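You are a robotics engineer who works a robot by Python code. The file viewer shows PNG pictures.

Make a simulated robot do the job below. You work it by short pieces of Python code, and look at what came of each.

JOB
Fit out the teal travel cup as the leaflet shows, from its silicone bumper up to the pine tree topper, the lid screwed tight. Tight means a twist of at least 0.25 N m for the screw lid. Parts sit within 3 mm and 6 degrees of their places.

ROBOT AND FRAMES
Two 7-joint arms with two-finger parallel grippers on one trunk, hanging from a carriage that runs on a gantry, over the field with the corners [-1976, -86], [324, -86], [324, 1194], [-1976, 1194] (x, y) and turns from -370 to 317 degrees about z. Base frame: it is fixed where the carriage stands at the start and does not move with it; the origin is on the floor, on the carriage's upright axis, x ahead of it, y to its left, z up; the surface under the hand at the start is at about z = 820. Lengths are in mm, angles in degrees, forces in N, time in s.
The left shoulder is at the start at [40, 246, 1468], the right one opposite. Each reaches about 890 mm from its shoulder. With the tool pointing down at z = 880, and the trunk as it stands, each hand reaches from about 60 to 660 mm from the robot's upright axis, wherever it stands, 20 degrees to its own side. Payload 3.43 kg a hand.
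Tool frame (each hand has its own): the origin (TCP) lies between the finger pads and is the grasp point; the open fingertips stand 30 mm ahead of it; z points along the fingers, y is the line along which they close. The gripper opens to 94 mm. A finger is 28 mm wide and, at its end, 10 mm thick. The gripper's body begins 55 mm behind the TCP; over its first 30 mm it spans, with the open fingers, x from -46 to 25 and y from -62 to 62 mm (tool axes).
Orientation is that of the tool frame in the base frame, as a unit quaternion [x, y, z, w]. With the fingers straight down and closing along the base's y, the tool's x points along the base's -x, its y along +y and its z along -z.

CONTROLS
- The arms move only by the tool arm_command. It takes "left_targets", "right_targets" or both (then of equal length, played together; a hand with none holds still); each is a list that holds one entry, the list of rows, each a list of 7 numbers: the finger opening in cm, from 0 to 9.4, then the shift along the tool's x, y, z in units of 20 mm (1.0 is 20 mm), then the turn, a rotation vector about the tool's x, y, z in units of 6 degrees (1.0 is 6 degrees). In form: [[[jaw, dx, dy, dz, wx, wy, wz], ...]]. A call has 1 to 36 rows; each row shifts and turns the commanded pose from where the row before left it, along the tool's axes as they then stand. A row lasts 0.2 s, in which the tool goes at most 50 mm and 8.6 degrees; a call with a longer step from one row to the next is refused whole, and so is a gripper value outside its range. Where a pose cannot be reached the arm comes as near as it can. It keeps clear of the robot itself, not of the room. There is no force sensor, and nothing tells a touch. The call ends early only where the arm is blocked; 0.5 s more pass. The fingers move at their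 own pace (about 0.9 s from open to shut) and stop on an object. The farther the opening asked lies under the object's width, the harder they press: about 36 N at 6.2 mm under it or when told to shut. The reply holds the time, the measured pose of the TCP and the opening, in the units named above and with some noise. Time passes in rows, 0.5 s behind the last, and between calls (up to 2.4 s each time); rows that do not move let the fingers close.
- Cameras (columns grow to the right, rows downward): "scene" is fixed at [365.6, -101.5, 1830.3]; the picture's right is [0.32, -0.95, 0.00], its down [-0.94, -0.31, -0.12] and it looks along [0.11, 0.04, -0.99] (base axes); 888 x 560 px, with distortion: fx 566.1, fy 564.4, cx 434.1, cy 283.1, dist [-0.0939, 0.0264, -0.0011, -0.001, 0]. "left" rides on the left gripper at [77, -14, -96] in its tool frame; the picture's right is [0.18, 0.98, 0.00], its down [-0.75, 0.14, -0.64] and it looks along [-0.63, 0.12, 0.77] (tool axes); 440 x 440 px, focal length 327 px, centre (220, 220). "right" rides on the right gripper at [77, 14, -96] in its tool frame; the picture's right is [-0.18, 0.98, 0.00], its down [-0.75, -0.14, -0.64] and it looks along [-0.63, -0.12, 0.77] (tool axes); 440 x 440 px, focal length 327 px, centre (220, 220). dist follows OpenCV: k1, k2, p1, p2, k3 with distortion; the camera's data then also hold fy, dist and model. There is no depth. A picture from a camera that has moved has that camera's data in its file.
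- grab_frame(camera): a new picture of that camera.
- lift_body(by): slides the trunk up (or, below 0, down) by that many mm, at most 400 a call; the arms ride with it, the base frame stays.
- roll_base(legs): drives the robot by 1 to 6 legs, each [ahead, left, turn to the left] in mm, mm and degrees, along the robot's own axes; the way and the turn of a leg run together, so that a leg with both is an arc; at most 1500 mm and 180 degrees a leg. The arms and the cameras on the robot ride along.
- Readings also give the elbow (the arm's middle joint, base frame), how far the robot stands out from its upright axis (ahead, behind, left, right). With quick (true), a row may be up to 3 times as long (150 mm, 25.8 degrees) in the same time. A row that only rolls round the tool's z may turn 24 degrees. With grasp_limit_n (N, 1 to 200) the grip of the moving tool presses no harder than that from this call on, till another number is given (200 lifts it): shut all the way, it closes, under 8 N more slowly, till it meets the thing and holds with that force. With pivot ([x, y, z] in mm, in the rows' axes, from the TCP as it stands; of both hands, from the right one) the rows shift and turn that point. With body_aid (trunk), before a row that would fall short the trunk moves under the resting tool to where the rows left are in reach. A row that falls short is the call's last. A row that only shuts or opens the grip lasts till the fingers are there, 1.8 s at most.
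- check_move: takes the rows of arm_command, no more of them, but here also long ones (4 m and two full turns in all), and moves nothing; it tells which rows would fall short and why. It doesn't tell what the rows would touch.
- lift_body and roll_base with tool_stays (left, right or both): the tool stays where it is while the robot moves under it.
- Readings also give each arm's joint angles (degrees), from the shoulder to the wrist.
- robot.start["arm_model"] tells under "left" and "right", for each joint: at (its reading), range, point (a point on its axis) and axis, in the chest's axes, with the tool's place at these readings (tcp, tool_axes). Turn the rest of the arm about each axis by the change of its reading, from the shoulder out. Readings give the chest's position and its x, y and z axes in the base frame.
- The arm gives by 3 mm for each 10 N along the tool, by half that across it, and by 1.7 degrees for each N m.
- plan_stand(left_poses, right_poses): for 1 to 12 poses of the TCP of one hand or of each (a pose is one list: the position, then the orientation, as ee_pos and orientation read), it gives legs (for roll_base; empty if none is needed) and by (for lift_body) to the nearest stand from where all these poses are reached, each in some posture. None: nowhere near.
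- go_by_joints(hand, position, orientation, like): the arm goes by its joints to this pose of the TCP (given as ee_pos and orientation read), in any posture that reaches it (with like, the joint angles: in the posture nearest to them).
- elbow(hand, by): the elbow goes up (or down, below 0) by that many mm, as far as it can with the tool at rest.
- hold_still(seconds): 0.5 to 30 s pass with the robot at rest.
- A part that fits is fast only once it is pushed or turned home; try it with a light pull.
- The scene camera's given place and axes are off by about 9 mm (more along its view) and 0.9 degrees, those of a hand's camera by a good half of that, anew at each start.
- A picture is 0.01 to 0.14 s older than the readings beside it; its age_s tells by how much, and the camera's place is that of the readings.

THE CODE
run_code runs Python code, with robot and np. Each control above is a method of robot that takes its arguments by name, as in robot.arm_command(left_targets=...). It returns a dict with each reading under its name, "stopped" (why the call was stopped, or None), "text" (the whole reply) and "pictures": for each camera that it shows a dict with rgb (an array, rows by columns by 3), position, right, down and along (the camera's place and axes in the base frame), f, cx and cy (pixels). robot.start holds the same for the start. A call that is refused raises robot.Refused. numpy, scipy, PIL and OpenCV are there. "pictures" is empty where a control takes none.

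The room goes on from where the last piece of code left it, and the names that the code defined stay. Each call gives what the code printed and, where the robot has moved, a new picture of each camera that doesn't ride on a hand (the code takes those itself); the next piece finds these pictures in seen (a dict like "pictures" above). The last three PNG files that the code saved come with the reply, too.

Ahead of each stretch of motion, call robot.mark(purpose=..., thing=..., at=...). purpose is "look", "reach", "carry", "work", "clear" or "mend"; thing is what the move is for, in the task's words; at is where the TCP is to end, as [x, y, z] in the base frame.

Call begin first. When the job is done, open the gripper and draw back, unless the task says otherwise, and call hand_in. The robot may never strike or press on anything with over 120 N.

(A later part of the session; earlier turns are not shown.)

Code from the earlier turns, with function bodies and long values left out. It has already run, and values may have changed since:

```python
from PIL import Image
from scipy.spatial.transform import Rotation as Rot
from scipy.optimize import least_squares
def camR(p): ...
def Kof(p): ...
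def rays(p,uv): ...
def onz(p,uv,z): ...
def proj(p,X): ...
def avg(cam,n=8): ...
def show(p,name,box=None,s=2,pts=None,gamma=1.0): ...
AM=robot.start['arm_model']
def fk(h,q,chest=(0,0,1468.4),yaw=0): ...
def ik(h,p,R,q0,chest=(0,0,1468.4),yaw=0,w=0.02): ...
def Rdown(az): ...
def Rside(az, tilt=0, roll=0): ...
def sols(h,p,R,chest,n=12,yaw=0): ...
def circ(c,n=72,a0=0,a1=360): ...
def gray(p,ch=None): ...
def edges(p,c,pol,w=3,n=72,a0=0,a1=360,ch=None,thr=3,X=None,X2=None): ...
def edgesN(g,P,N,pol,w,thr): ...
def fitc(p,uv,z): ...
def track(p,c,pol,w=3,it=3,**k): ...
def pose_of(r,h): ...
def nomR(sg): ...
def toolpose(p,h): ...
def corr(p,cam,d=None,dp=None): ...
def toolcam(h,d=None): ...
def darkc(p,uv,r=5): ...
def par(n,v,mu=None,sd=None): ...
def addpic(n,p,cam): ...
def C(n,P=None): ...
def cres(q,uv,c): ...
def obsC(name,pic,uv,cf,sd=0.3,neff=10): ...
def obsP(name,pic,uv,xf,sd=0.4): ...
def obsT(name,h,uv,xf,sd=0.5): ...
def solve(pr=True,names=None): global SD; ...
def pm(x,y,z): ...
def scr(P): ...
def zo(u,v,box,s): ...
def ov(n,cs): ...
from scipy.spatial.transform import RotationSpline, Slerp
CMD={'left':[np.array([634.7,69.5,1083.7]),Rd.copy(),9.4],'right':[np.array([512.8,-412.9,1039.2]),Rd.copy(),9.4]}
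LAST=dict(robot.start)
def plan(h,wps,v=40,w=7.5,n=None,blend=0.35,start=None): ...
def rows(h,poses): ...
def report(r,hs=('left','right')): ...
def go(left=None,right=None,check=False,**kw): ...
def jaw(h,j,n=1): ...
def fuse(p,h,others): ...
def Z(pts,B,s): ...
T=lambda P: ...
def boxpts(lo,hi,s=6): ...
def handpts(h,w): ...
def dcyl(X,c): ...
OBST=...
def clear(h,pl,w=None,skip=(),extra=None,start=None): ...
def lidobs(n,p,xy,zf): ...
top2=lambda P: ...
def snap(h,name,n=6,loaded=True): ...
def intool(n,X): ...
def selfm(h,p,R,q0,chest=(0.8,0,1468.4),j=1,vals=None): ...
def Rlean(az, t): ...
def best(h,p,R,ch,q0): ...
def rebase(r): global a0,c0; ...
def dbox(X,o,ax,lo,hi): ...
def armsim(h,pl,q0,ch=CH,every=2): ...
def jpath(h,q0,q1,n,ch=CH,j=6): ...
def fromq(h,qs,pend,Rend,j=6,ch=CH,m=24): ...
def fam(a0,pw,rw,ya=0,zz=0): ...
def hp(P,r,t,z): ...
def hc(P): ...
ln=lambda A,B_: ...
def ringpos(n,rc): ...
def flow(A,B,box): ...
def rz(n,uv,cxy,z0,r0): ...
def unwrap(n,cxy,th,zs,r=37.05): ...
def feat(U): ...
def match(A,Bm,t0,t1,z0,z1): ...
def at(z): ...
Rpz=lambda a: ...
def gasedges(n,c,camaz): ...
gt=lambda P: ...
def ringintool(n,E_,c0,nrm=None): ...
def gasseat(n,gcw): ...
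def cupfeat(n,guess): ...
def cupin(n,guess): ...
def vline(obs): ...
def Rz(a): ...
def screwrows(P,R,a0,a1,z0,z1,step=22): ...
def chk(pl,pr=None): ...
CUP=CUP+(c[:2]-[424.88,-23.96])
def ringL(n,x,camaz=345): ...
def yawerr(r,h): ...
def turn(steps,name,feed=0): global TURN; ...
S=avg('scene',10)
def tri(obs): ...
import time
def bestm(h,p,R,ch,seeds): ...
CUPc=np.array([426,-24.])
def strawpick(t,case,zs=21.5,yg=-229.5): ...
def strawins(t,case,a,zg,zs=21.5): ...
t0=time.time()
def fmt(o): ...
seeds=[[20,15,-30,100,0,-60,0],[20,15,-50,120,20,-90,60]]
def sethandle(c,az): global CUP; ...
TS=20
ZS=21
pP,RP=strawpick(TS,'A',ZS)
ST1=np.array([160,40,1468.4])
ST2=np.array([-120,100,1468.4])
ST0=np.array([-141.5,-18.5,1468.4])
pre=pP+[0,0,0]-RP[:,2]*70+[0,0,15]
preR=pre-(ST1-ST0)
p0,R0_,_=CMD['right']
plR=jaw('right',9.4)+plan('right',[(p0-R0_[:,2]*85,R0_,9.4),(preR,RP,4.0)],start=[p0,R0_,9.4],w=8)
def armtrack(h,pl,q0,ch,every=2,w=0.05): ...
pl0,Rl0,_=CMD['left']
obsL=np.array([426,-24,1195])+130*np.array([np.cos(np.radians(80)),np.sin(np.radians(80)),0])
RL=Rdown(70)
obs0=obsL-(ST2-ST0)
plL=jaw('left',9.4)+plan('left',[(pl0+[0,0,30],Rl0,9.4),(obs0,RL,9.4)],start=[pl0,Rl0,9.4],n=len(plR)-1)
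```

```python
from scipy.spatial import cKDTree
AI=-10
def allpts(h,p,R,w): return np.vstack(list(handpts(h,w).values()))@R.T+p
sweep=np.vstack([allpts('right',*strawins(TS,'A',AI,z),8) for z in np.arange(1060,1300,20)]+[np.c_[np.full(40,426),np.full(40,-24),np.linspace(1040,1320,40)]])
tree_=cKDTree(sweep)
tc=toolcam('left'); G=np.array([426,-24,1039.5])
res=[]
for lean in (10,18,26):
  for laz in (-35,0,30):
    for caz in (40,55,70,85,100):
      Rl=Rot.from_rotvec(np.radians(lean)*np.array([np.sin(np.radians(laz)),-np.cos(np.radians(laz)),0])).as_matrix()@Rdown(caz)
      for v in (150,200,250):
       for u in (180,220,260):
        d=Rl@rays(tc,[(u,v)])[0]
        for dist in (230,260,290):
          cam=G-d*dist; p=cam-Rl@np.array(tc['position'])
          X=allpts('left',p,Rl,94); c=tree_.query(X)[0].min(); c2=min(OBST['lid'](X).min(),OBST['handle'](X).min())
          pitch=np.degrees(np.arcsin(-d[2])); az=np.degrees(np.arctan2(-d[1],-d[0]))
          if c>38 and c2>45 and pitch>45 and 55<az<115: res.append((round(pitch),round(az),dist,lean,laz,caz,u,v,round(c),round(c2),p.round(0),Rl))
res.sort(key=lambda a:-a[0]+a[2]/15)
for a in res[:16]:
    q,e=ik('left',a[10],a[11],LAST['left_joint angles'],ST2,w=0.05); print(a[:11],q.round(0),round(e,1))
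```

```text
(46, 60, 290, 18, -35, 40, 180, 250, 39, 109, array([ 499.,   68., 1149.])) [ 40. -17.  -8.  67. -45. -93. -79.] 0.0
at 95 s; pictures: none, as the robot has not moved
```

```python
rng=np.random.default_rng(0); res=[]; HP=np.vstack(list(handpts('left',94).values()))[::3]
for i in range(9000):
    lean=rng.uniform(0,55); laz=rng.uniform(-80,40); caz=rng.uniform(-80,150)
    Rl=Rot.from_rotvec(np.radians(lean)*np.array([np.sin(np.radians(laz)),-np.cos(np.radians(laz)),0])).as_matrix()@Rdown(caz)
    u=rng.uniform(160,280); v=rng.uniform(70,250); dist=rng.uniform(190,310)
    d=Rl@rays(tc,[(u,v)])[0]; pitch=np.degrees(np.arcsin(-d[2])); az=np.degrees(np.arctan2(-d[1],-d[0]))
    if not(pitch>35 and 40<az<135): continue
    p=G-d*dist-Rl@np.array(tc['position']); X=HP@Rl.T+p
    c=tree_.query(X,distance_upper_bound=100)[0].min(); c2=min(OBST['lid'](X).min(),OBST['handle'](X).min())
    if c>36 and c2>40: res.append((round(pitch),round(az),round(dist),round(lean),round(laz),round(caz),round(u),round(v),round(min(c,100)),round(c2),p.round(0),Rl))
print(len(res)); res.sort(key=lambda a:-a[0]+a[2]/8)
k=0
for a in res[:70]:
    q,e=ik('left',a[10],a[11],LAST['left_joint angles'],ST2,w=0.05)
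    if e<1: print(a[:11],q.round(0),round(e,1)); k+=1
    if k>20: break
```

```text
44
(49, 47, 287, 1, -11, 50, 160, 222, 38, 107, array([ 513.,   40., 1156.])) [ 58. -22.  -9.  38. -29. -97. -77.] 0.1
(50, 48, 304, 11, -78, 38, 173, 187, 45, 126, array([ 505.,   42., 1181.])) [ 58. -22.   6.  39. -62. -98. -65.] 0.1
(43, 51, 266, 12, -76, 41, 174, 219, 41, 83, array([ 500.,   42., 1133.])) [ 48. -22.  -1.  50. -41. -95. -83.] 0.0
(46, 72, 299, 14, -52, 54, 194, 208, 36, 120, array([ 467.,   81., 1164.])) [  34.  -22.   -5.   77.  -29. -105.  -84.] 0.1
(44, 57, 286, 49, -69, -25, 261, 214, 47, 104, array([ 491.,   84., 1134.])) [  35.  -11.    8.   66.  -78.  -57. -126.] 0.1
(45, 65, 294, 7, -60, 41, 242, 224, 41, 108, array([ 466.,   88., 1152.])) [  37.  -22.   -2.   71.  -35. -108.  -91.] 0.1
(41, 45, 263, 9, -71, 32, 193, 249, 44, 85, array([ 507.,   45., 1119.])) [ 51. -20.  -5.  43. -41. -91. -89.] 0.0
(44, 45, 300, 5, -53, 22, 249, 250, 51, 110, array([ 512.,   78., 1147.])) [ 53. -19.  -2.  45. -48. -99. -95.] 0.0
(44, 71, 301, 2, -9, 44, 277, 249, 42, 106, array([ 450.,  110., 1148.])) [  36.  -21.   -5.   73.  -36. -114.  -87.] 0.1
(45, 56, 309, 13, -56, 37, 200, 232, 59, 131, array([ 504.,   79., 1162.])) [  45.  -21.    2.   60.  -46. -101.  -86.] 0.0
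(44, 48, 302, 43, -74, -12, 215, 221, 49, 123, array([ 510.,   67., 1157.])) [  46.  -15.   13.   54.  -79.  -68. -112.] 0.0
(44, 62, 304, 46, -58, 3, 203, 234, 40, 124, array([ 490.,   81., 1161.])) [  32.  -16.    8.   78.  -72.  -68. -104.] 0.0
(39, 52, 267, 16, -80, 21, 251, 228, 36, 79, array([ 484.,   72., 1118.])) [ 43. -21.   7.  56. -55. -97. -96.] 0.0
(41, 41, 284, 30, -71, 0, 228, 246, 47, 104, array([ 520.,   56., 1131.])) [  48.  -16.    5.   49.  -63.  -76. -110.] 0.0
(42, 44, 295, 46, -74, -1, 163, 238, 54, 108, array([ 520.,   44., 1159.])) [  46.  -17.   15.   51.  -71.  -67. -110.] 0.0
(43, 77, 305, 37, -46, 41, 160, 205, 38, 116, array([ 463.,   87., 1171.])) [ 25. -22.   4.  90. -59. -85. -79.] 0.1
(43, 47, 306, 26, -62, -1, 262, 242, 64, 116, array([ 518.,   86., 1144.])) [  46.  -15.    6.   56.  -68.  -82. -107.] 0.0
(40, 76, 284, 25, -48, 44, 208, 219, 37, 105, array([ 455.,   88., 1140.])) [ 26. -22.   1.  84. -50. -95. -81.] 0.0
(42, 76, 300, 14, -62, 43, 258, 210, 41, 112, array([ 439.,  107., 1149.])) [  27.  -22.   -3.   86.  -24. -108. -102.] 0.1
(38, 49, 271, 27, -76, 13, 219, 224, 42, 95, array([ 499.,   61., 1124.])) [  44.  -20.   12.   54.  -63.  -86. -100.] 0.0
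(42, 57, 303, 14, -68, 31, 230, 225, 54, 119, array([ 492.,   88., 1152.])) [  48.  -22.   12.   55.  -69. -103.  -75.] 0.4
at 95 s; pictures: none, as the robot has not moved
```

```python
print(onz(C('S_straw'),[(723,102),(700,94),(630,432),(638,178),(424,107)],819.2))
show(S,'a.png',(400,0,888,220),3)
```

```text
[[ 966.51 -471.74  819.2 ]
 [ 966.34 -424.5   819.2 ]
 [ 316.06 -477.14  819.2 ]
 [ 765.38 -355.1   819.2 ]
 [ 765.27   65.32  819.2 ]]
at 95 s; pictures: a.png
```

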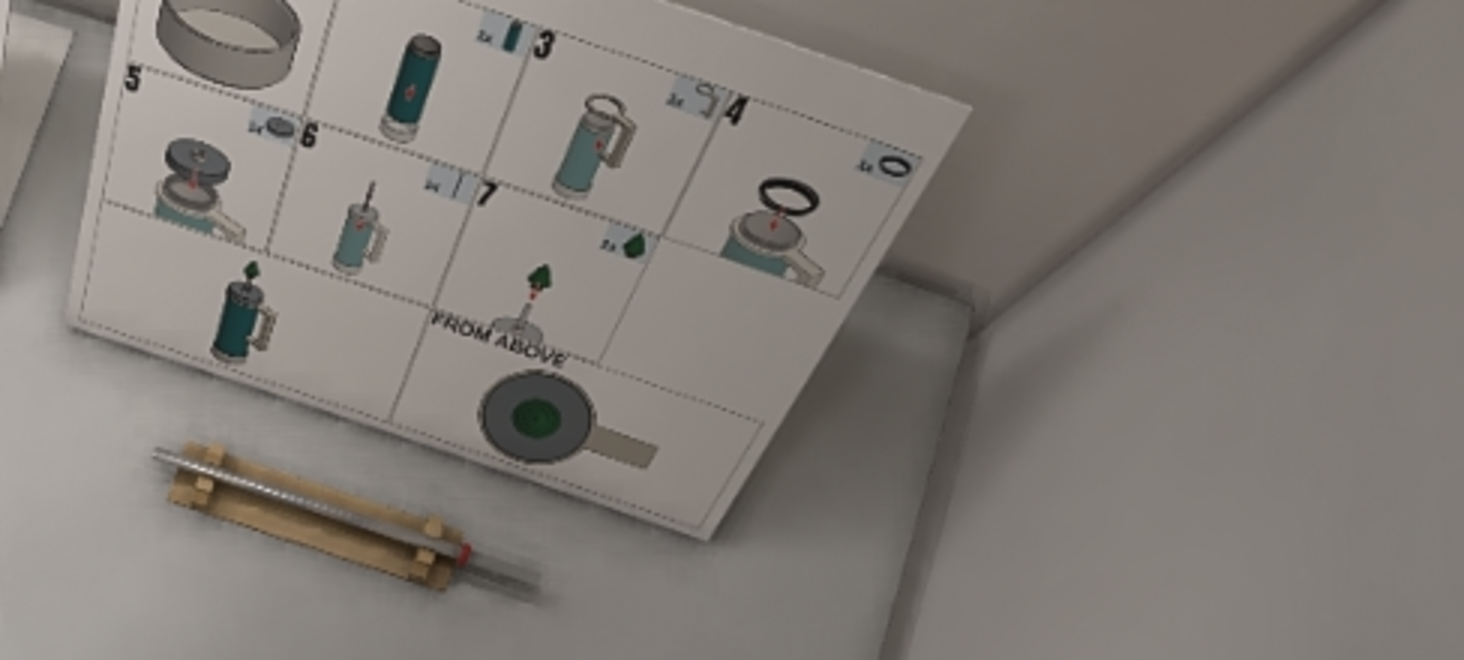

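```python
c=C('S_straw'); d=rays(c,[zo(972,106,(400,0),3)])[0]; o=np.array(c['position']); LT=o+d*((-355.1-o[1])/d[1]); print(LT)
sl=(LT[0]-765)/(LT[2]-819); print(sl)
OBST['leaflet']=lambda X:((765+(X[:,2]-819)*sl)-X[:,0])/np.hypot(1,sl)
def Rleanspin(lean,laz,caz): return Rot.from_rotvec(np.radians(lean)*np.array([np.sin(np.radians(laz)),-np.cos(np.radians(laz)),0])).as_matrix()@Rdown(caz)
for obsL,RL in [(np.array([486,84,1142.]),Rleanspin(25,-50,28)),(np.array([470,90,1145.]),Rleanspin(25,-50,38))]:
    cam=obsL+RL@np.array(tc['position']); d=G-cam; print('dist',np.linalg.norm(d),'pitch',np.degrees(np.arcsin(-d[2]/np.linalg.norm(d))),'az',np.degrees(np.arctan2(-d[1],-d[0])),'px',proj(tc,[(G-obsL)@RL,(G+[0,0,25]-obsL)@RL]).round())
    X=allpts('left',obsL,RL,94); print('to right sweep',tree_.query(X)[0].min(),'leaflet at ST1',OBST['leaflet'](X+ST1-ST2).min(), ik('left',obsL,RL,LAST['left_joint angles'],ST2,w=0.05))
```

```text
[ 923.6  -355.1  1065.25]
0.644052748624494
dist 291.590137841692 pitch 42.12920154813219 az 62.627730894184495 px [[215. 239.]
 [227. 257.]]
to right sweep 44.46185103788833 leaflet at ST1 135.98495311157401 (array([ 34.2 , -19.54,   2.57,  73.82, -56.2 , -90.66, -89.69]), np.float64(0.02476005108984265))
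dist 292.84481166548005 pitch 41.070085108320505 az 70.3011183296069 px [[207. 225.]
 [219. 244.]]
to right sweep 45.97500118119724 leaflet at ST1 144.83420970376352 (array([ 30.14, -22.  ,   3.92,  80.13, -52.54, -94.33, -85.57]), np.float64(0.16233896082650984))
at 95 s; pictures: none, as the robot has not moved
```

```python
obsL,RL=np.array([488,86,1140.]),Rleanspin(24,-48,29)
obs0=obsL-(ST2-ST0)
plL=jaw('left',9.4)+plan('left',[(pl0+[0,0,35],Rl0,9.4),(obs0,RL,9.4)],start=[pl0,Rl0,9.4],v=20,w=5)
clear('left',plL,skip=('cup',)); armtrack('left',plL,LAST['left_joint angles'],ST0,4)
preR=np.array([395,-295,945.])
plR=jaw('right',9.4)+plan('right',[(p0-R0_[:,2]*80,R0_,9.4),(preR,RP,4.0)],start=[p0,R0_,9.4],w=8.3)
# keep the fingers wide until they are clear of the cup
plR=[(p,R,9.4 if i<7 else j) for i,(p,R,j) in enumerate(plR)]
for i in range(8): print(i,(plR[i][0]-p0)@R0_,np.degrees(Rot.from_matrix(plR[i][1]@R0_.T).magnitude()).round(1))
clear('right',plR)
go(left=plL,right=plR,check=True)
```

```text
{('fing', 'handle'): (5.7, 0), ('fing', 'lid'): (7.5, 2)}
0 [ 39. -16.  -8.  54. -55. -98. -94.] elb [ 127.  130. 1236.] j5 [ 400.   50. 1230.] j6 [ 425.  -23. 1242.] 0.0
4 [  38.  -20.   -0.   63.  -57. -103.  -94.] elb [ 118.  113. 1235.] j5 [ 396.   59. 1263.] j6 [ 424.  -10. 1289.] 0.0
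8 [ 35. -19.   1.  73. -55. -92. -89.] elb [ 107.  119. 1223.] j5 [ 384.   87. 1281.] j6 [ 416.   23. 1312.] 0.0
9 [ 35. -19.   1.  73. -55. -91. -89.] elb [ 106.  120. 1222.] j5 [ 383.   89. 1282.] j6 [ 415.   25. 1314.] 0.0
0 [0. 0. 0.] 0.0
1 [  0.     0.   -13.09] 0.0
2 [  0.    -0.   -52.35] 0.0
3 [  0.1   -2.4  -80.42] 2.9
4 [  0.35  -8.68 -90.35] 10.6
5 [  0.61 -15.37 -98.33] 18.7
6 [   0.88  -22.07 -106.32] 26.9
7 [   1.15  -28.76 -114.31] 35.0
{('fing', 'cup'): (6.4, 0), ('fing', 'handle'): (9.2, 1), ('body', 'cup'): (20.7, 0), ('body', 'handle'): (22.0, 0), ('body', 'lid'): (28.2, 0), ('cam', 'table'): (28.8, 2)}
24 every row is in reach
at 95 s; pictures: scene
```

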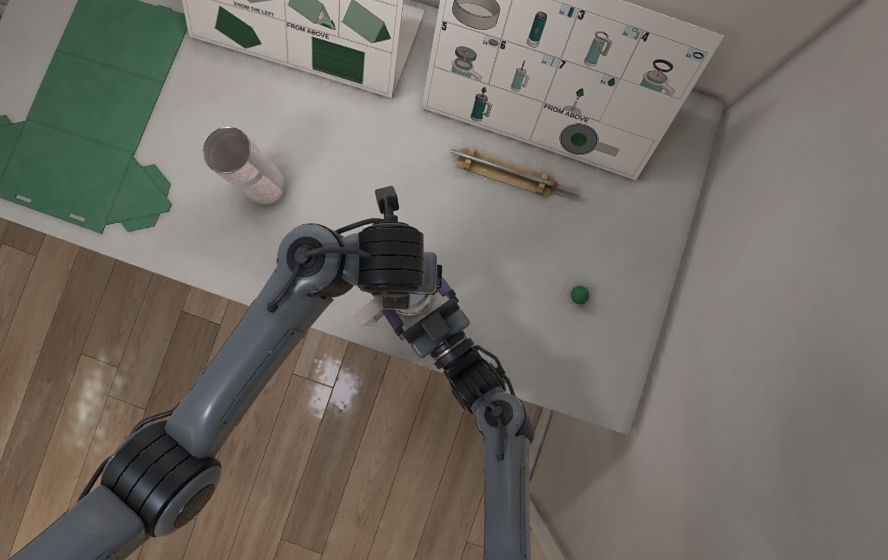

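```python
sl_=Slerp([0,1],Rot.from_matrix([R0_,RP]))
Rmid=sl_(0.55).as_matrix(); pmid=np.array([385,-235,965.])
plR=jaw('right',9.4)+plan('right',[(p0-R0_[:,2]*80,R0_,9.4),(pmid,Rmid,4.0)],start=[p0,R0_,9.4],w=8.3)
plR=[(p,R,9.4 if i<7 else j) for i,(p,R,j) in enumerate(plR)]
clear('right',plR); q=armtrack('right',plR,LAST['right_joint angles'],ST0,4)
D=ST1-ST0
ride=[(pmid+D*u,Rmid,4.0) for u in np.linspace(0,1,12)]
clear('right',ride,start=[pmid,Rmid,4.0])
rideL=[(obs0+D*u,RL,9.4) for u in np.linspace(0,1,12)]
clear('left',rideL,start=[obs0,RL,9.4])
P=fk('right',q,ST0)[0]; A=np.vstack([np.linspace(P[3],P[4],8),np.linspace(P[4],P[5],3)])
print('forearm to cup/handle',min(min(OBST[k](A+D*u).min() for k in('cup','handle','lid')) for u in np.linspace(0,1,12)))
pl2=plan('right',[(pP+[0,-12,45],RP,3.0),(pP,RP,3.0)],start=[pmid+D,Rmid,4.0],w=8)
clear('right',pl2,start=[pmid+D,Rmid,4.0]); q2=armtrack('right',pl2,q,ST1,3)
go(left=plL,right=plR,check=True)
```

```text
{('fing', 'cup'): (6.4, 0), ('fing', 'handle'): (9.2, 1), ('body', 'cup'): (20.7, 0), ('body', 'handle'): (22.0, 0), ('body', 'lid'): (28.2, 0), ('cam', 'table'): (28.8, 2)}
0 [ 24.   7. -32.  40. -32.  37.  -1.] elb [  59. -288. 1169.] j5 [ 279. -232.  998.] j6 [ 315. -181.  951.] 0.0
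4 [  8.  15. -21.  62. -34.  28.   7.] elb [ -28. -342. 1145.] j5 [ 213. -303. 1000.] j6 [ 257. -251.  960.] 0.0
8 [ -4.  11.  -7.  80. -30.   3.  31.] elb [ -92. -325. 1134.] j5 [ 173. -308. 1031.] j6 [ 233. -264. 1006.] 0.0
12 [ -6.   7.   1.  91. -30. -23.  55.] elb [-106. -308. 1131.] j5 [ 173. -318. 1073.] j6 [ 240. -280. 1062.] 0.0
15 [ -3.   6.   6.  93. -35. -39.  70.] elb [ -91. -301. 1130.] j5 [ 190. -333. 1098.] j6 [ 258. -295. 1093.] 0.0
{}
{}
forearm to cup/handle 204.42604603028954
{('fing', 'table'): (6.4, 11), ('fing', 'rack'): (14.8, 11)}
0 [ -3.   5.   7.  92. -36. -41.  71.] elb [ 214. -241. 1130.] j5 [ 495. -276. 1099.] j6 [ 563. -238. 1095.] 0.0
3 [  5.   1.  15.  85. -43. -58.  86.] elb [ 258. -218. 1133.] j5 [ 532. -289. 1103.] j6 [ 601. -252. 1104.] 0.0
6 [ 15.  -3.  25.  73. -46. -75.  95.] elb [ 315. -200. 1148.] j5 [ 574. -306. 1096.] j6 [ 646. -277. 1101.] 0.0
9 [ 25.  -1.  32.  56. -39. -85.  99.] elb [ 370. -215. 1174.] j5 [ 615. -326. 1083.] j6 [ 692. -311. 1082.] 0.0
11 [ 27.   2.  27.  44. -32. -75.  97.] elb [ 380. -231. 1181.] j5 [ 620. -317. 1053.] j6 [ 695. -302. 1038.] 0.0
16 every row is in reach
at 95 s; pictures: scene
```

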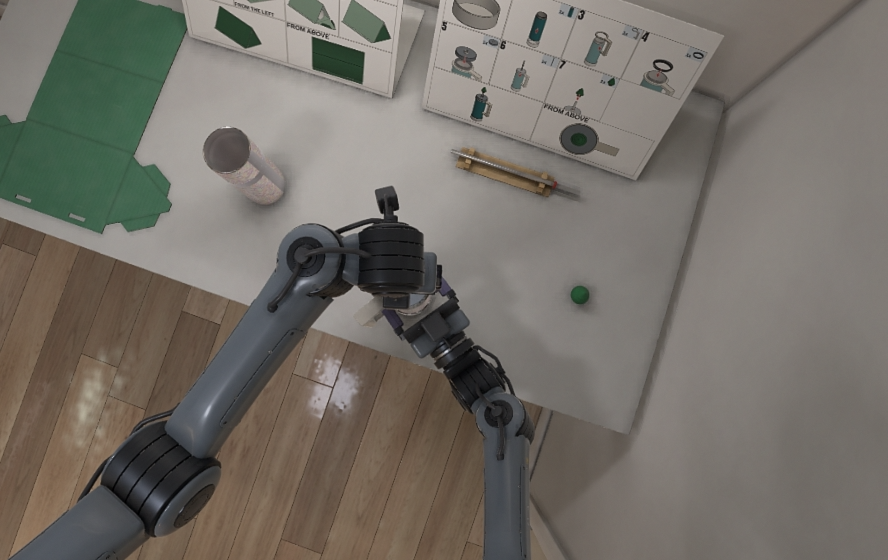

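```python
robot.mark(purpose='clear',thing='screw lid and travel cup',at=pmid.tolist())
r=go(left=plL,right=plR)
L25=snap('left','L25',loaded=False); R22=snap('right','R22',loaded=False)
Image.fromarray(np.hstack([L25['rgb'],R22['rgb']]).clip(0,255).astype(np.uint8)).resize((1320,660)).save('a.png')
```

```text
left p [ 466.5  -32.3 1139.4] err [ 0.   0.2 -0.6] rot err [ 0.2   0.01 -0.22] w 93.9 q [37.6, -16.9, 0.8, 69.6, -68.1, -88.7, -75.2] elb [120.2, 131.2, 1229.4]
right p [ 386.3 -233.   966.2] err [1.3 2.  1.2] rot err [0.14 0.34 0.52] w 39.9 q [-2.9, 5.8, 6.3, 92.4, -36.6, -39.4, 70.5] elb [-85.0, -300.0, 1131.1]
t 99.4 stopped None chest [-141.9, -17.9, 1467.9]
L25 tcp [ 466.59  -32.1  1139.24] minus cmd [ 0.09  0.4  -0.76]
R22 tcp [ 386.12 -234.38  965.71] minus cmd [1.12 0.62 0.71]
at 99 s; pictures: scene, a.png
```

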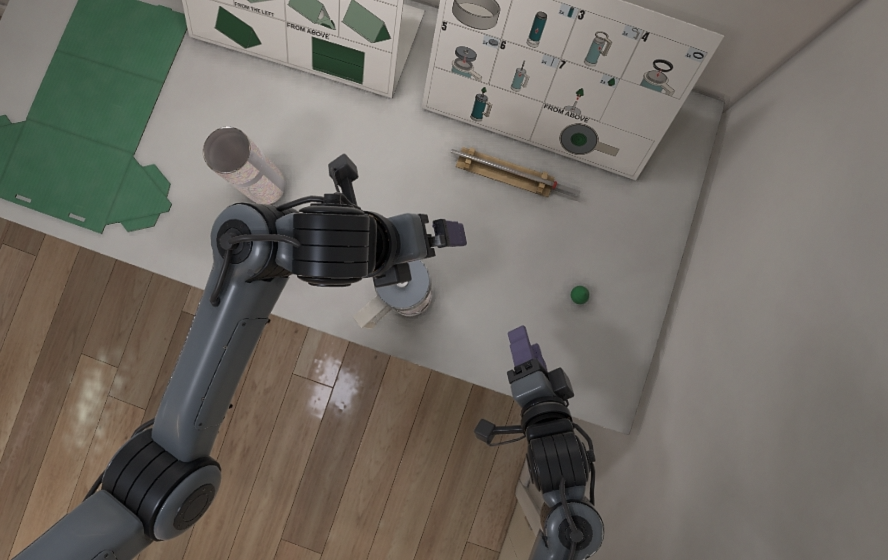

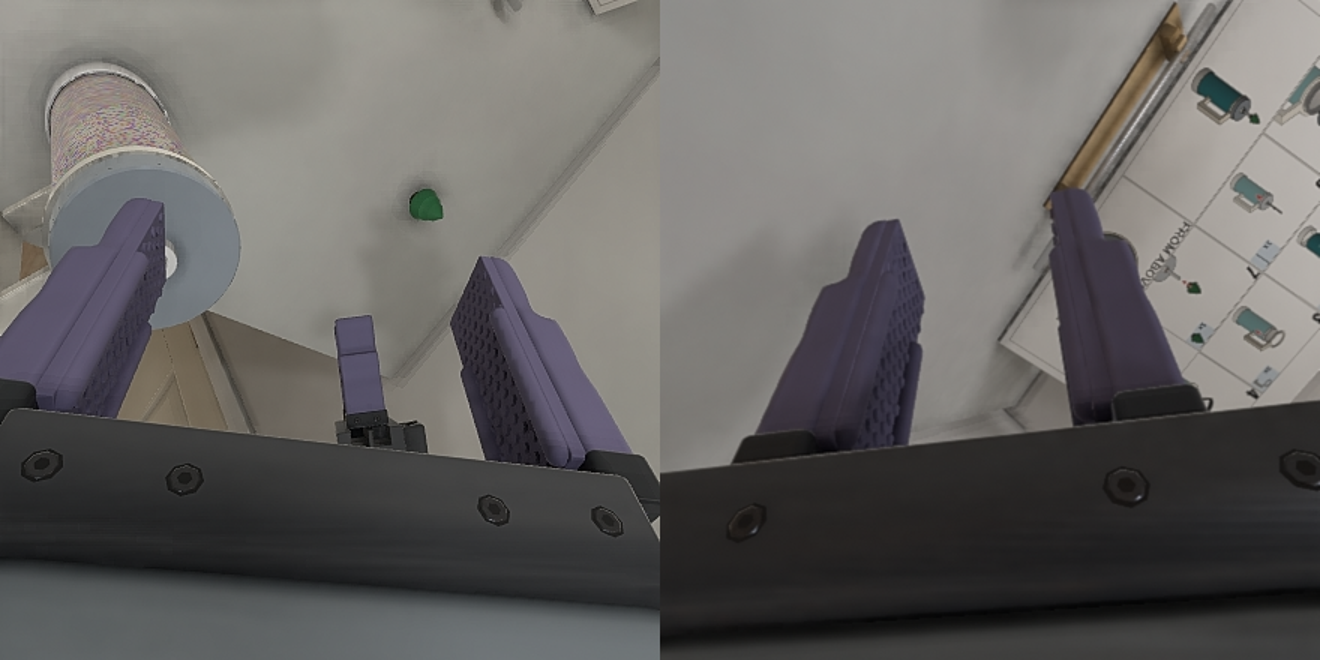

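```python
S26=avg('scene',8); addpic('S26',S26,'scene')
c0=np.array(LAST['chest position']); a0=np.array(LAST['chest axes']).T
ST1=np.array([135,40,1468.4])
robot.mark(purpose='reach',thing='straw',at=pP.tolist())
r=robot.roll_base(legs=[[277,59,0]]); print(r['stopped']); rebase(r)
R23=snap('right','R23',loaded=False); L26=snap('left','L26',loaded=False)
Image.fromarray(np.hstack([L26['rgb'],R23['rgb']]).clip(0,255).astype(np.uint8)).resize((1320,660)).save('a.png')
```

```text
None
left p [ 743.1   28.  1139.9] err [-0.82  0.13  0.6 ] rot err [ 0.16  0.02 -0.17] w 93.9 q [40.3, -14.9, -1.1, 66.6, -76.1, -85.8, -65.5] elb [408.8, 202.7, 1238.5]
right p [ 663.9 -172.   966.2] err [1.15 2.76 1.9 ] rot err [0.03 0.11 0.46] w 39.9 q [-2.9, 5.8, 6.3, 92.5, -36.6, -39.4, 70.4] elb [191.0, -241.1, 1128.0]
t 102.3 stopped None chest [135.5, 41.5, 1467.2]
[[1.0, 0.001, 0.0001], [-0.001, 1.0, 0.0], [-0.0001, 0.0, 1.0]] [137.6, 41.4, 0.4] [662.0, 94.0, 316.0, 372.0]
R23 tcp [ 663.29 -173.31  965.08] minus cmd [0.54 1.45 0.78]
L26 tcp [ 743.56   28.17 1139.6 ] minus cmd [-0.36  0.29  0.3 ]
at 102 s; pictures: scene, a.png
```

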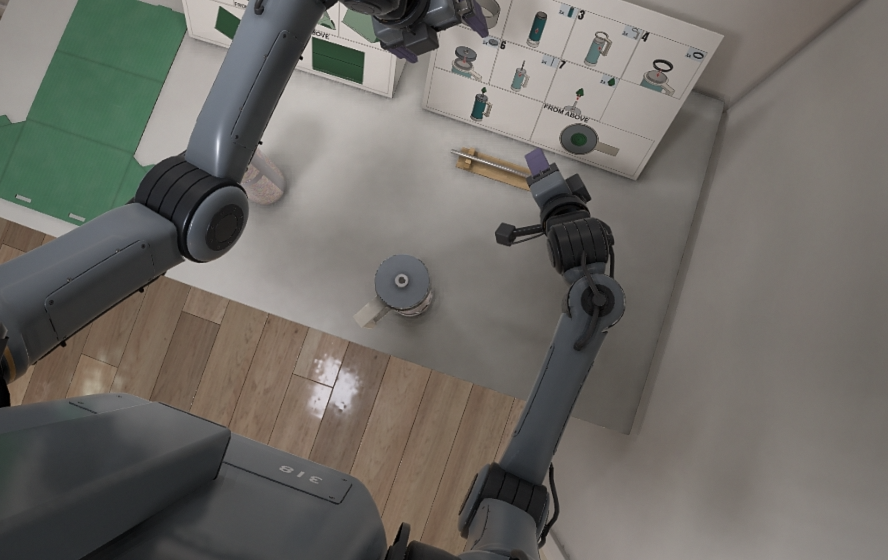

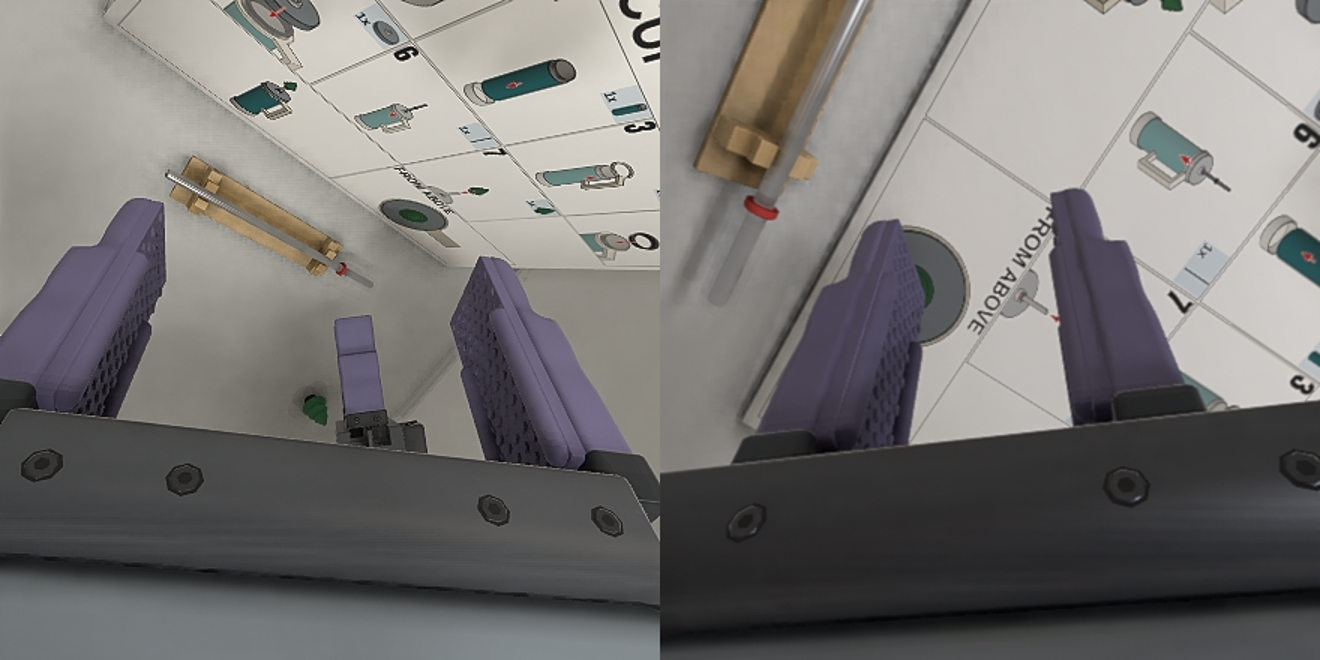

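```python
S27=avg('scene',10); addpic('S27',S27,'scene')
def strawpts(n):
    return [proj(C(n),[(694.8,y,839.6) for y in (-10.9,-207.3,-255.4)])]
show(R23,'a.png',(0,60,140,220),6,pts=strawpts('R23'))
show(L26,'b.png',(90,90,270,210),7,pts=strawpts('L26'))
cs=[]
for c_,pol in [((426,-24,1039.5,8.9),-1),((426,-24,1039.5,4.8),1),((426,-24,1033,38.6),0)]:
    c_,e,rr=track(C('S27'),np.array(c_,float),pol,w=2); print(c_,len(e),rr); cs.append(c_)
show(S27,'c.png',(345,245,445,335),9,pts=ov('S27',cs))
```

```text
[ 426.38  -21.76 1039.5     9.12] 72 0.14293680135411435
[ 426.68  -22.11 1039.5     4.67] 72 0.15945835726668411
[ 424.45  -23.65 1033.     40.49] 66 0.2791295083373697
at 102 s; pictures: a.png, b.png, c.png
```

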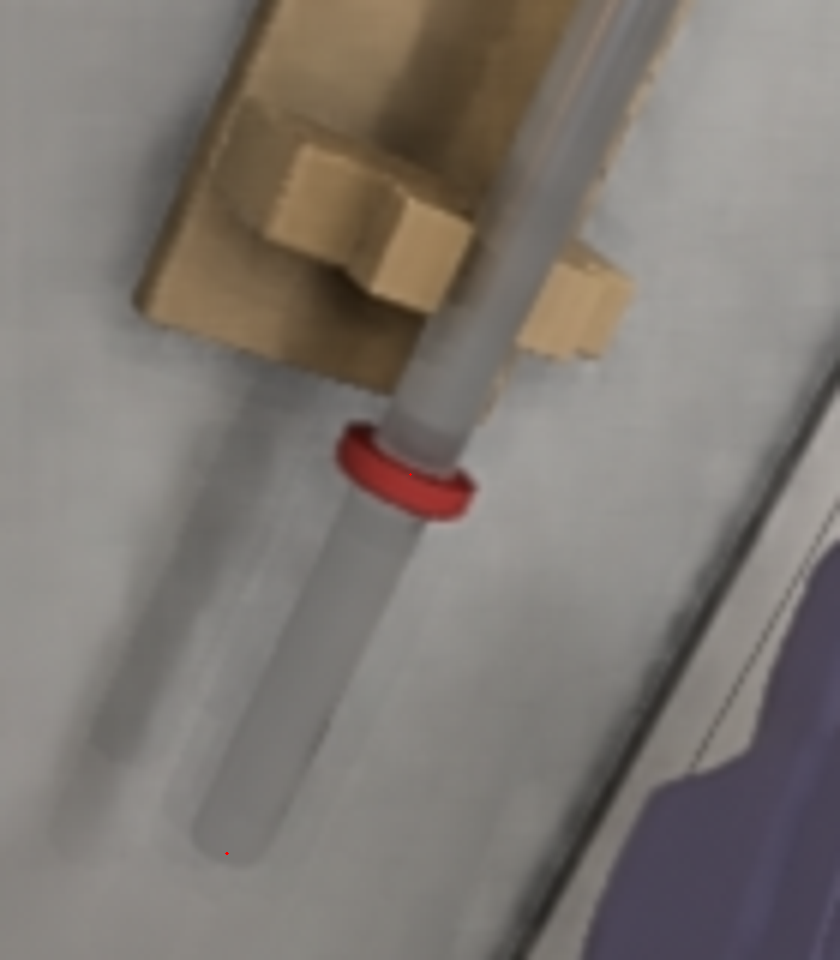

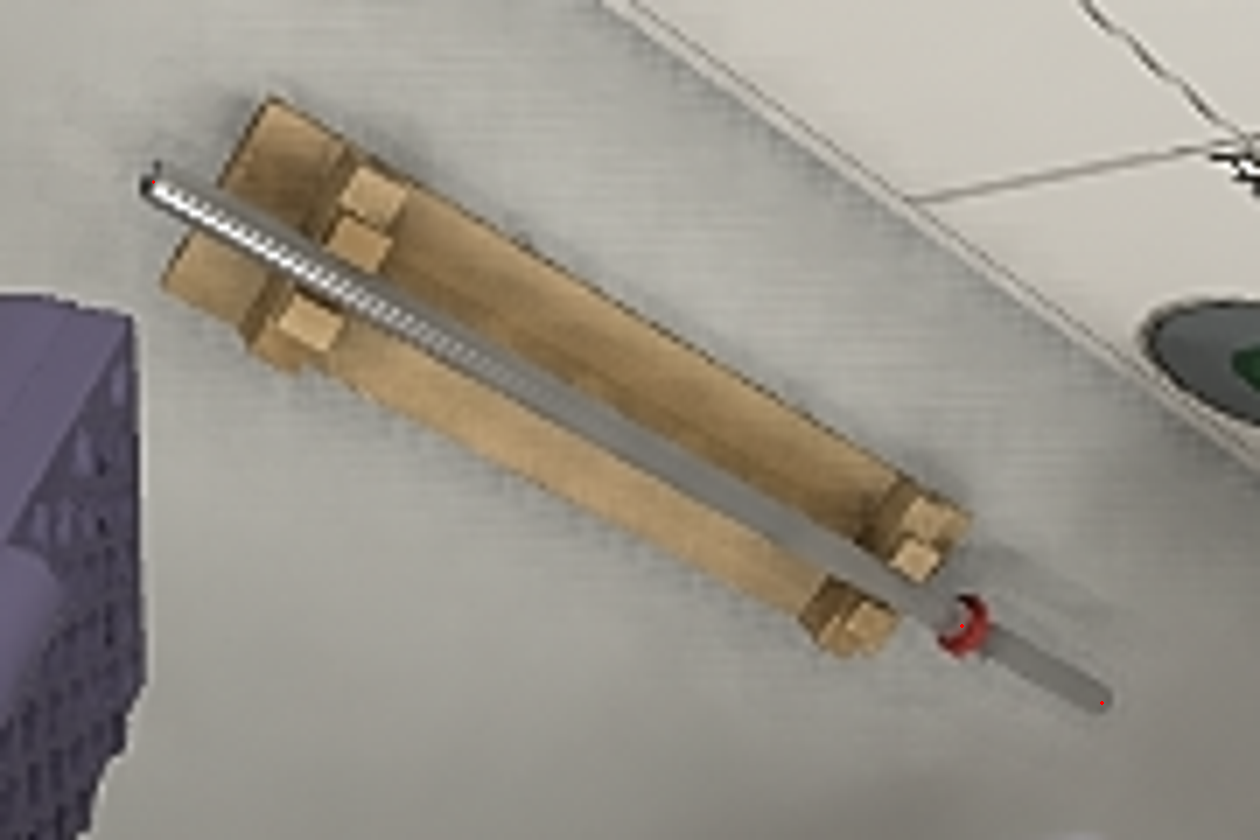

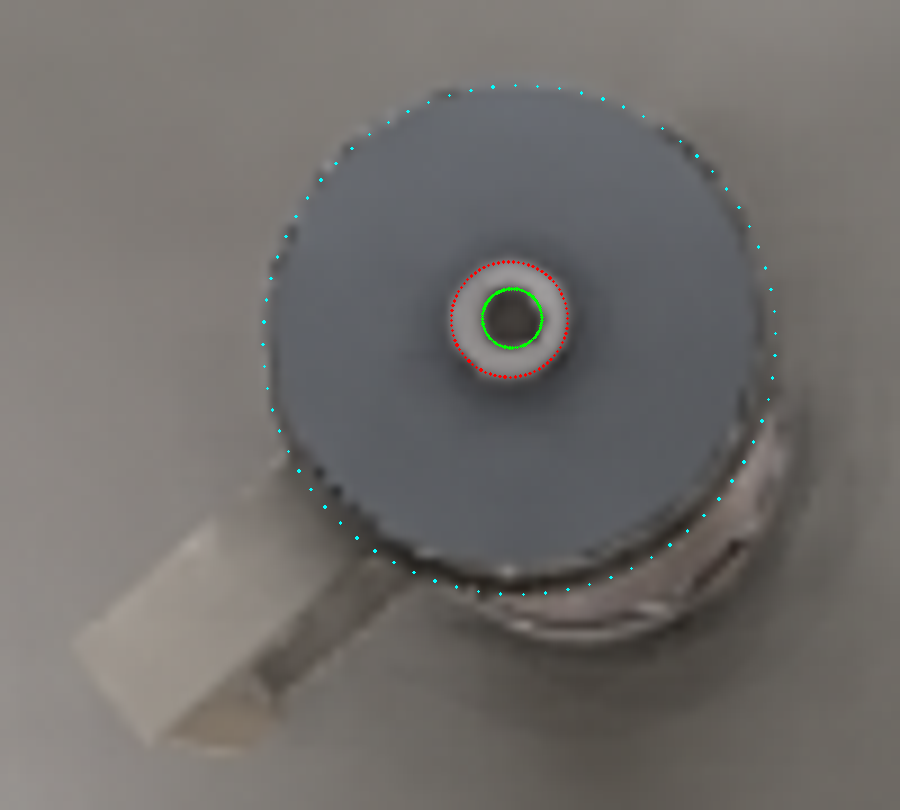

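```python
sethandle((426.5,-21.9),150)
pP,RP=strawpick(TS,'A',ZS,yg=-232)
pc=pP-np.array([0.5,1.0,0.3])
pl2=plan('right',[(pc+[0,-12,45],RP,3.0),(pc,RP,3.0)],w=8,v=30)
clear('right',pl2); r=go(right=pl2,check=True)
if 'every row' in r['text']:
    robot.mark(purpose='reach',thing='straw',at=pP.tolist())
    r=go(right=pl2); R24=snap('right','R24',loaded=False); L27=snap('left','L27',loaded=False)
    show(R24,'a.png',(100,0,340,240),4,pts=[proj(C('R24'),[(694.8,y,839.6) for y in np.arange(-255.4,-150,4)])])
    show(L27,'b.png',(170,130,290,230),8)
```

```text
{('fing', 'table'): (6.1, 12), ('fing', 'rack'): (16.6, 12)}
13 every row is in reach
right p [ 697.  -237.9  861.4] err [2.7  2.28 2.37] rot err [0.11 0.14 0.6 ] w 30.1 q [34.6, 5.2, 23.9, 31.5, -29.1, -71.1, 94.7] elb [392.5, -247.7, 1208.2]
t 105.3 stopped None chest [136.0, 41.6, 1467.2]
R24 tcp [ 696.27 -239.18  859.82] minus cmd [1.97 1.01 0.78]
L27 tcp [ 744.14   28.04 1139.35] minus cmd [0.22 0.17 0.05]
at 105 s; pictures: scene, a.png, b.png
```

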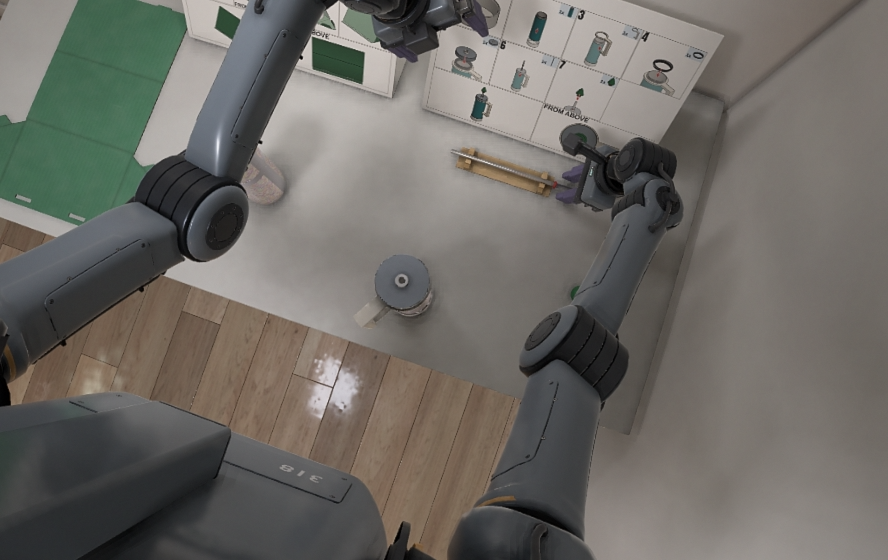

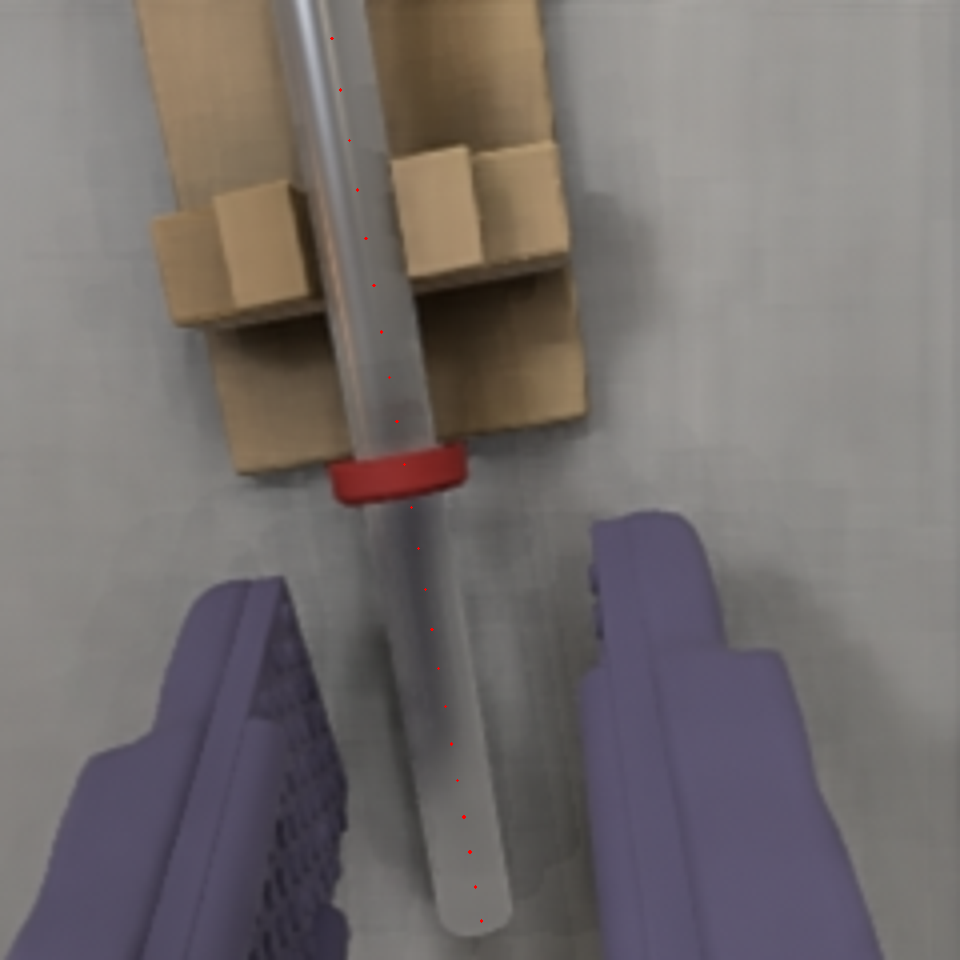

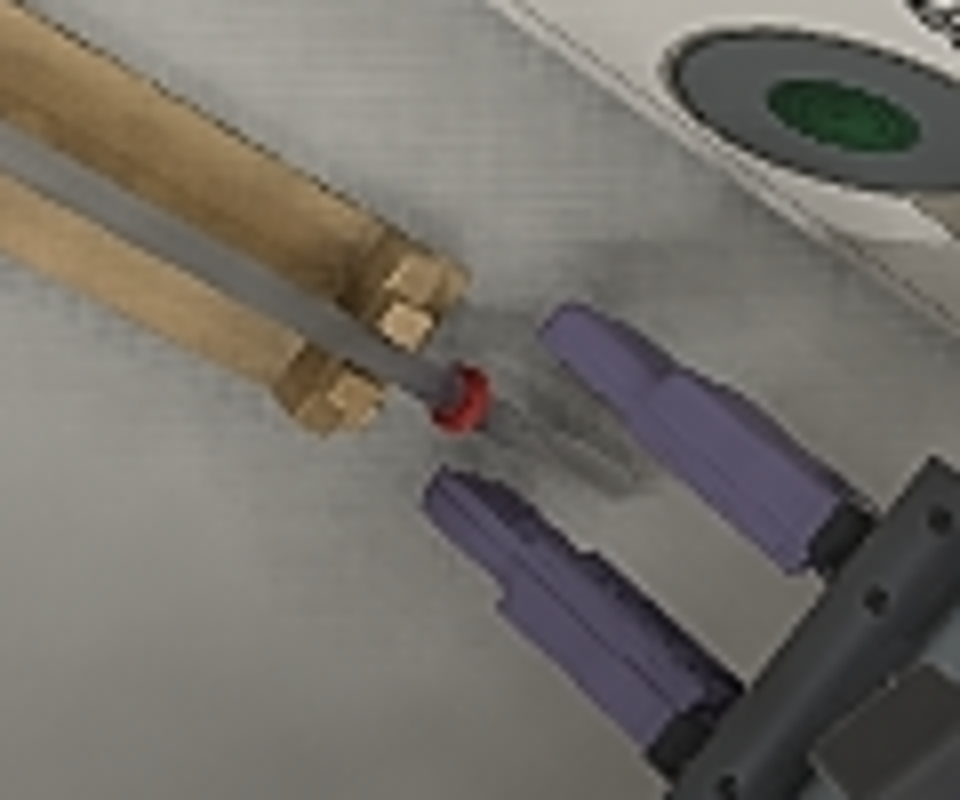

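```python
def cyl_edges(cam,A,B,r,s,w=3,thr=1.5,ch=None,pol=0):
    """edge pixels of a cylinder A->B at fractions s; returns list for both sides"""
    A=np.array(A,float);B=np.array(B,float); X=A+np.outer(s,B-A); d=(B-A)/np.linalg.norm(B-A)
    n=np.cross(d,X-np.array(cam['position'])); n/=np.linalg.norm(n,axis=1)[:,None]; g=gray(cam,ch); out=[]
    for sg in (1,-1):
        P=proj(cam,X+sg*r*n); Q=proj(cam,X+sg*(r+.5)*n); T_=proj(cam,X+sg*r*n+d)-P; T_/=np.linalg.norm(T_,axis=1)[:,None]
        N=np.c_[T_[:,1],-T_[:,0]]; N*=np.sign(((Q-P)*N).sum(1))[:,None]
        out.append(edgesN(g,P,N,pol,w,thr))
    return out
def cyl_res(cam,E,A,B,r):
    A=np.array(A,float);B=np.array(B,float); d=(B-A)/np.linalg.norm(B-A); o=np.array(cam['position']); out=[]
    for sg,e in zip((1,-1),E):
        if len(e)==0: continue
        v=rays(cam,e); n=np.cross(d,v); n/=np.linalg.norm(n,axis=1)[:,None]
        out.append(((o-A)*n).sum(1)-sg*r)
    return np.concatenate(out)
c=C('R24'); A=np.array([694.2,-252,839.6]);B=np.array([694.2,-165,839.6])
s=np.r_[np.linspace(0,.42,25),np.linspace(.6,1,20)]
E=cyl_edges(c,A,B,4,s,w=2.5)
f=least_squares(lambda x:cyl_res(c,E,A+[x[0],0,0],B+[x[1],0,0],x[2]),[0,0,4],loss='soft_l1',f_scale=0.1); print(f.x,np.median(abs(f.fun)),[len(e) for e in E])
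At,Bt=intool('R24',[A+[f.x[0],0,0],B+[f.x[1],0,0]]); print(At,Bt,'yaw in tool',np.degrees(np.arctan2(Bt[1]-At[1],87)))
print('axis at x=0',At+(Bt-At)*(-At[0]/(Bt[0]-At[0])),'collar',intool('R24',[694.5,-207.3,839.6]))
show(R24,'a.png',(140,0,280,240),4,pts=E)
```

```text
[ 0.16 -0.06  3.97] 0.04029730295091882 [39, 42]
[-18.98  -2.01  14.57] [62.69 -1.25 44.54] yaw in tool 0.5000850377354805
axis at x=0 [ 0.   -1.83 21.54] collar [22.98 -1.37 29.97]
at 105 s; pictures: a.png
```

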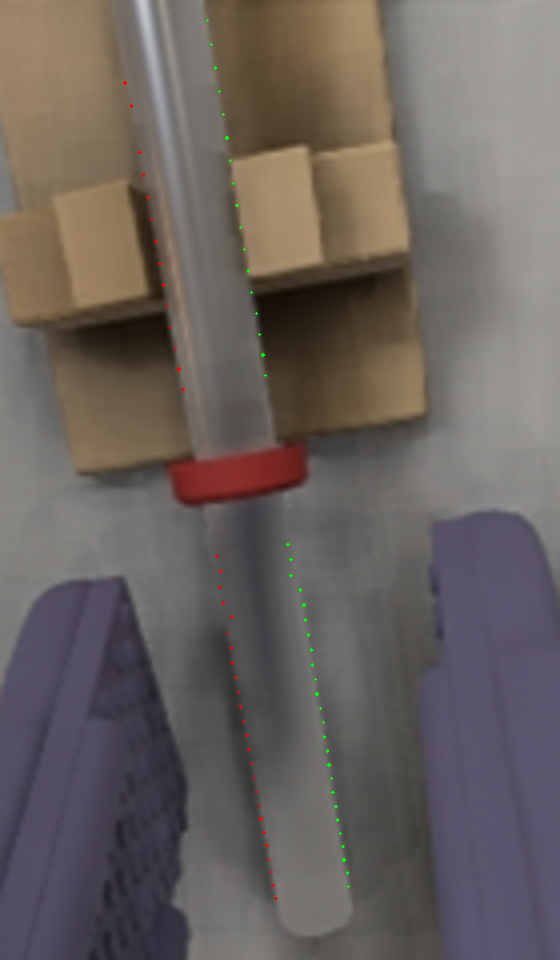

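```python
p,R,_=CMD['right']
Rn=Rot.from_euler('z',-0.5,degrees=True).as_matrix()@R; pn=p+R[:,1]*-1.8+R[:,2]*21.5-Rn[:,2]*21.5
r=go(right=[(pn,Rn,2.0),(pn,Rn,0.0)],grasp_limit_n=25)
R25=snap('right','R25')
show(R25,'a.png',(100,0,340,240),4)
```

```text
right p [ 695.1 -240.5  860.3] err [ 2.66 -0.32  1.27] rot err [0.03 0.17 0.45] w 6.9 q [33.7, 4.9, 24.3, 33.0, -29.6, -71.5, 95.4] elb [383.8, -247.3, 1203.6]
t 107.2 stopped None chest [136.0, 41.6, 1467.2]
R25 tcp [ 694.93 -240.24  860.16] minus cmd [ 2.5  -0.05  1.13]
at 107 s; pictures: scene, a.png
```

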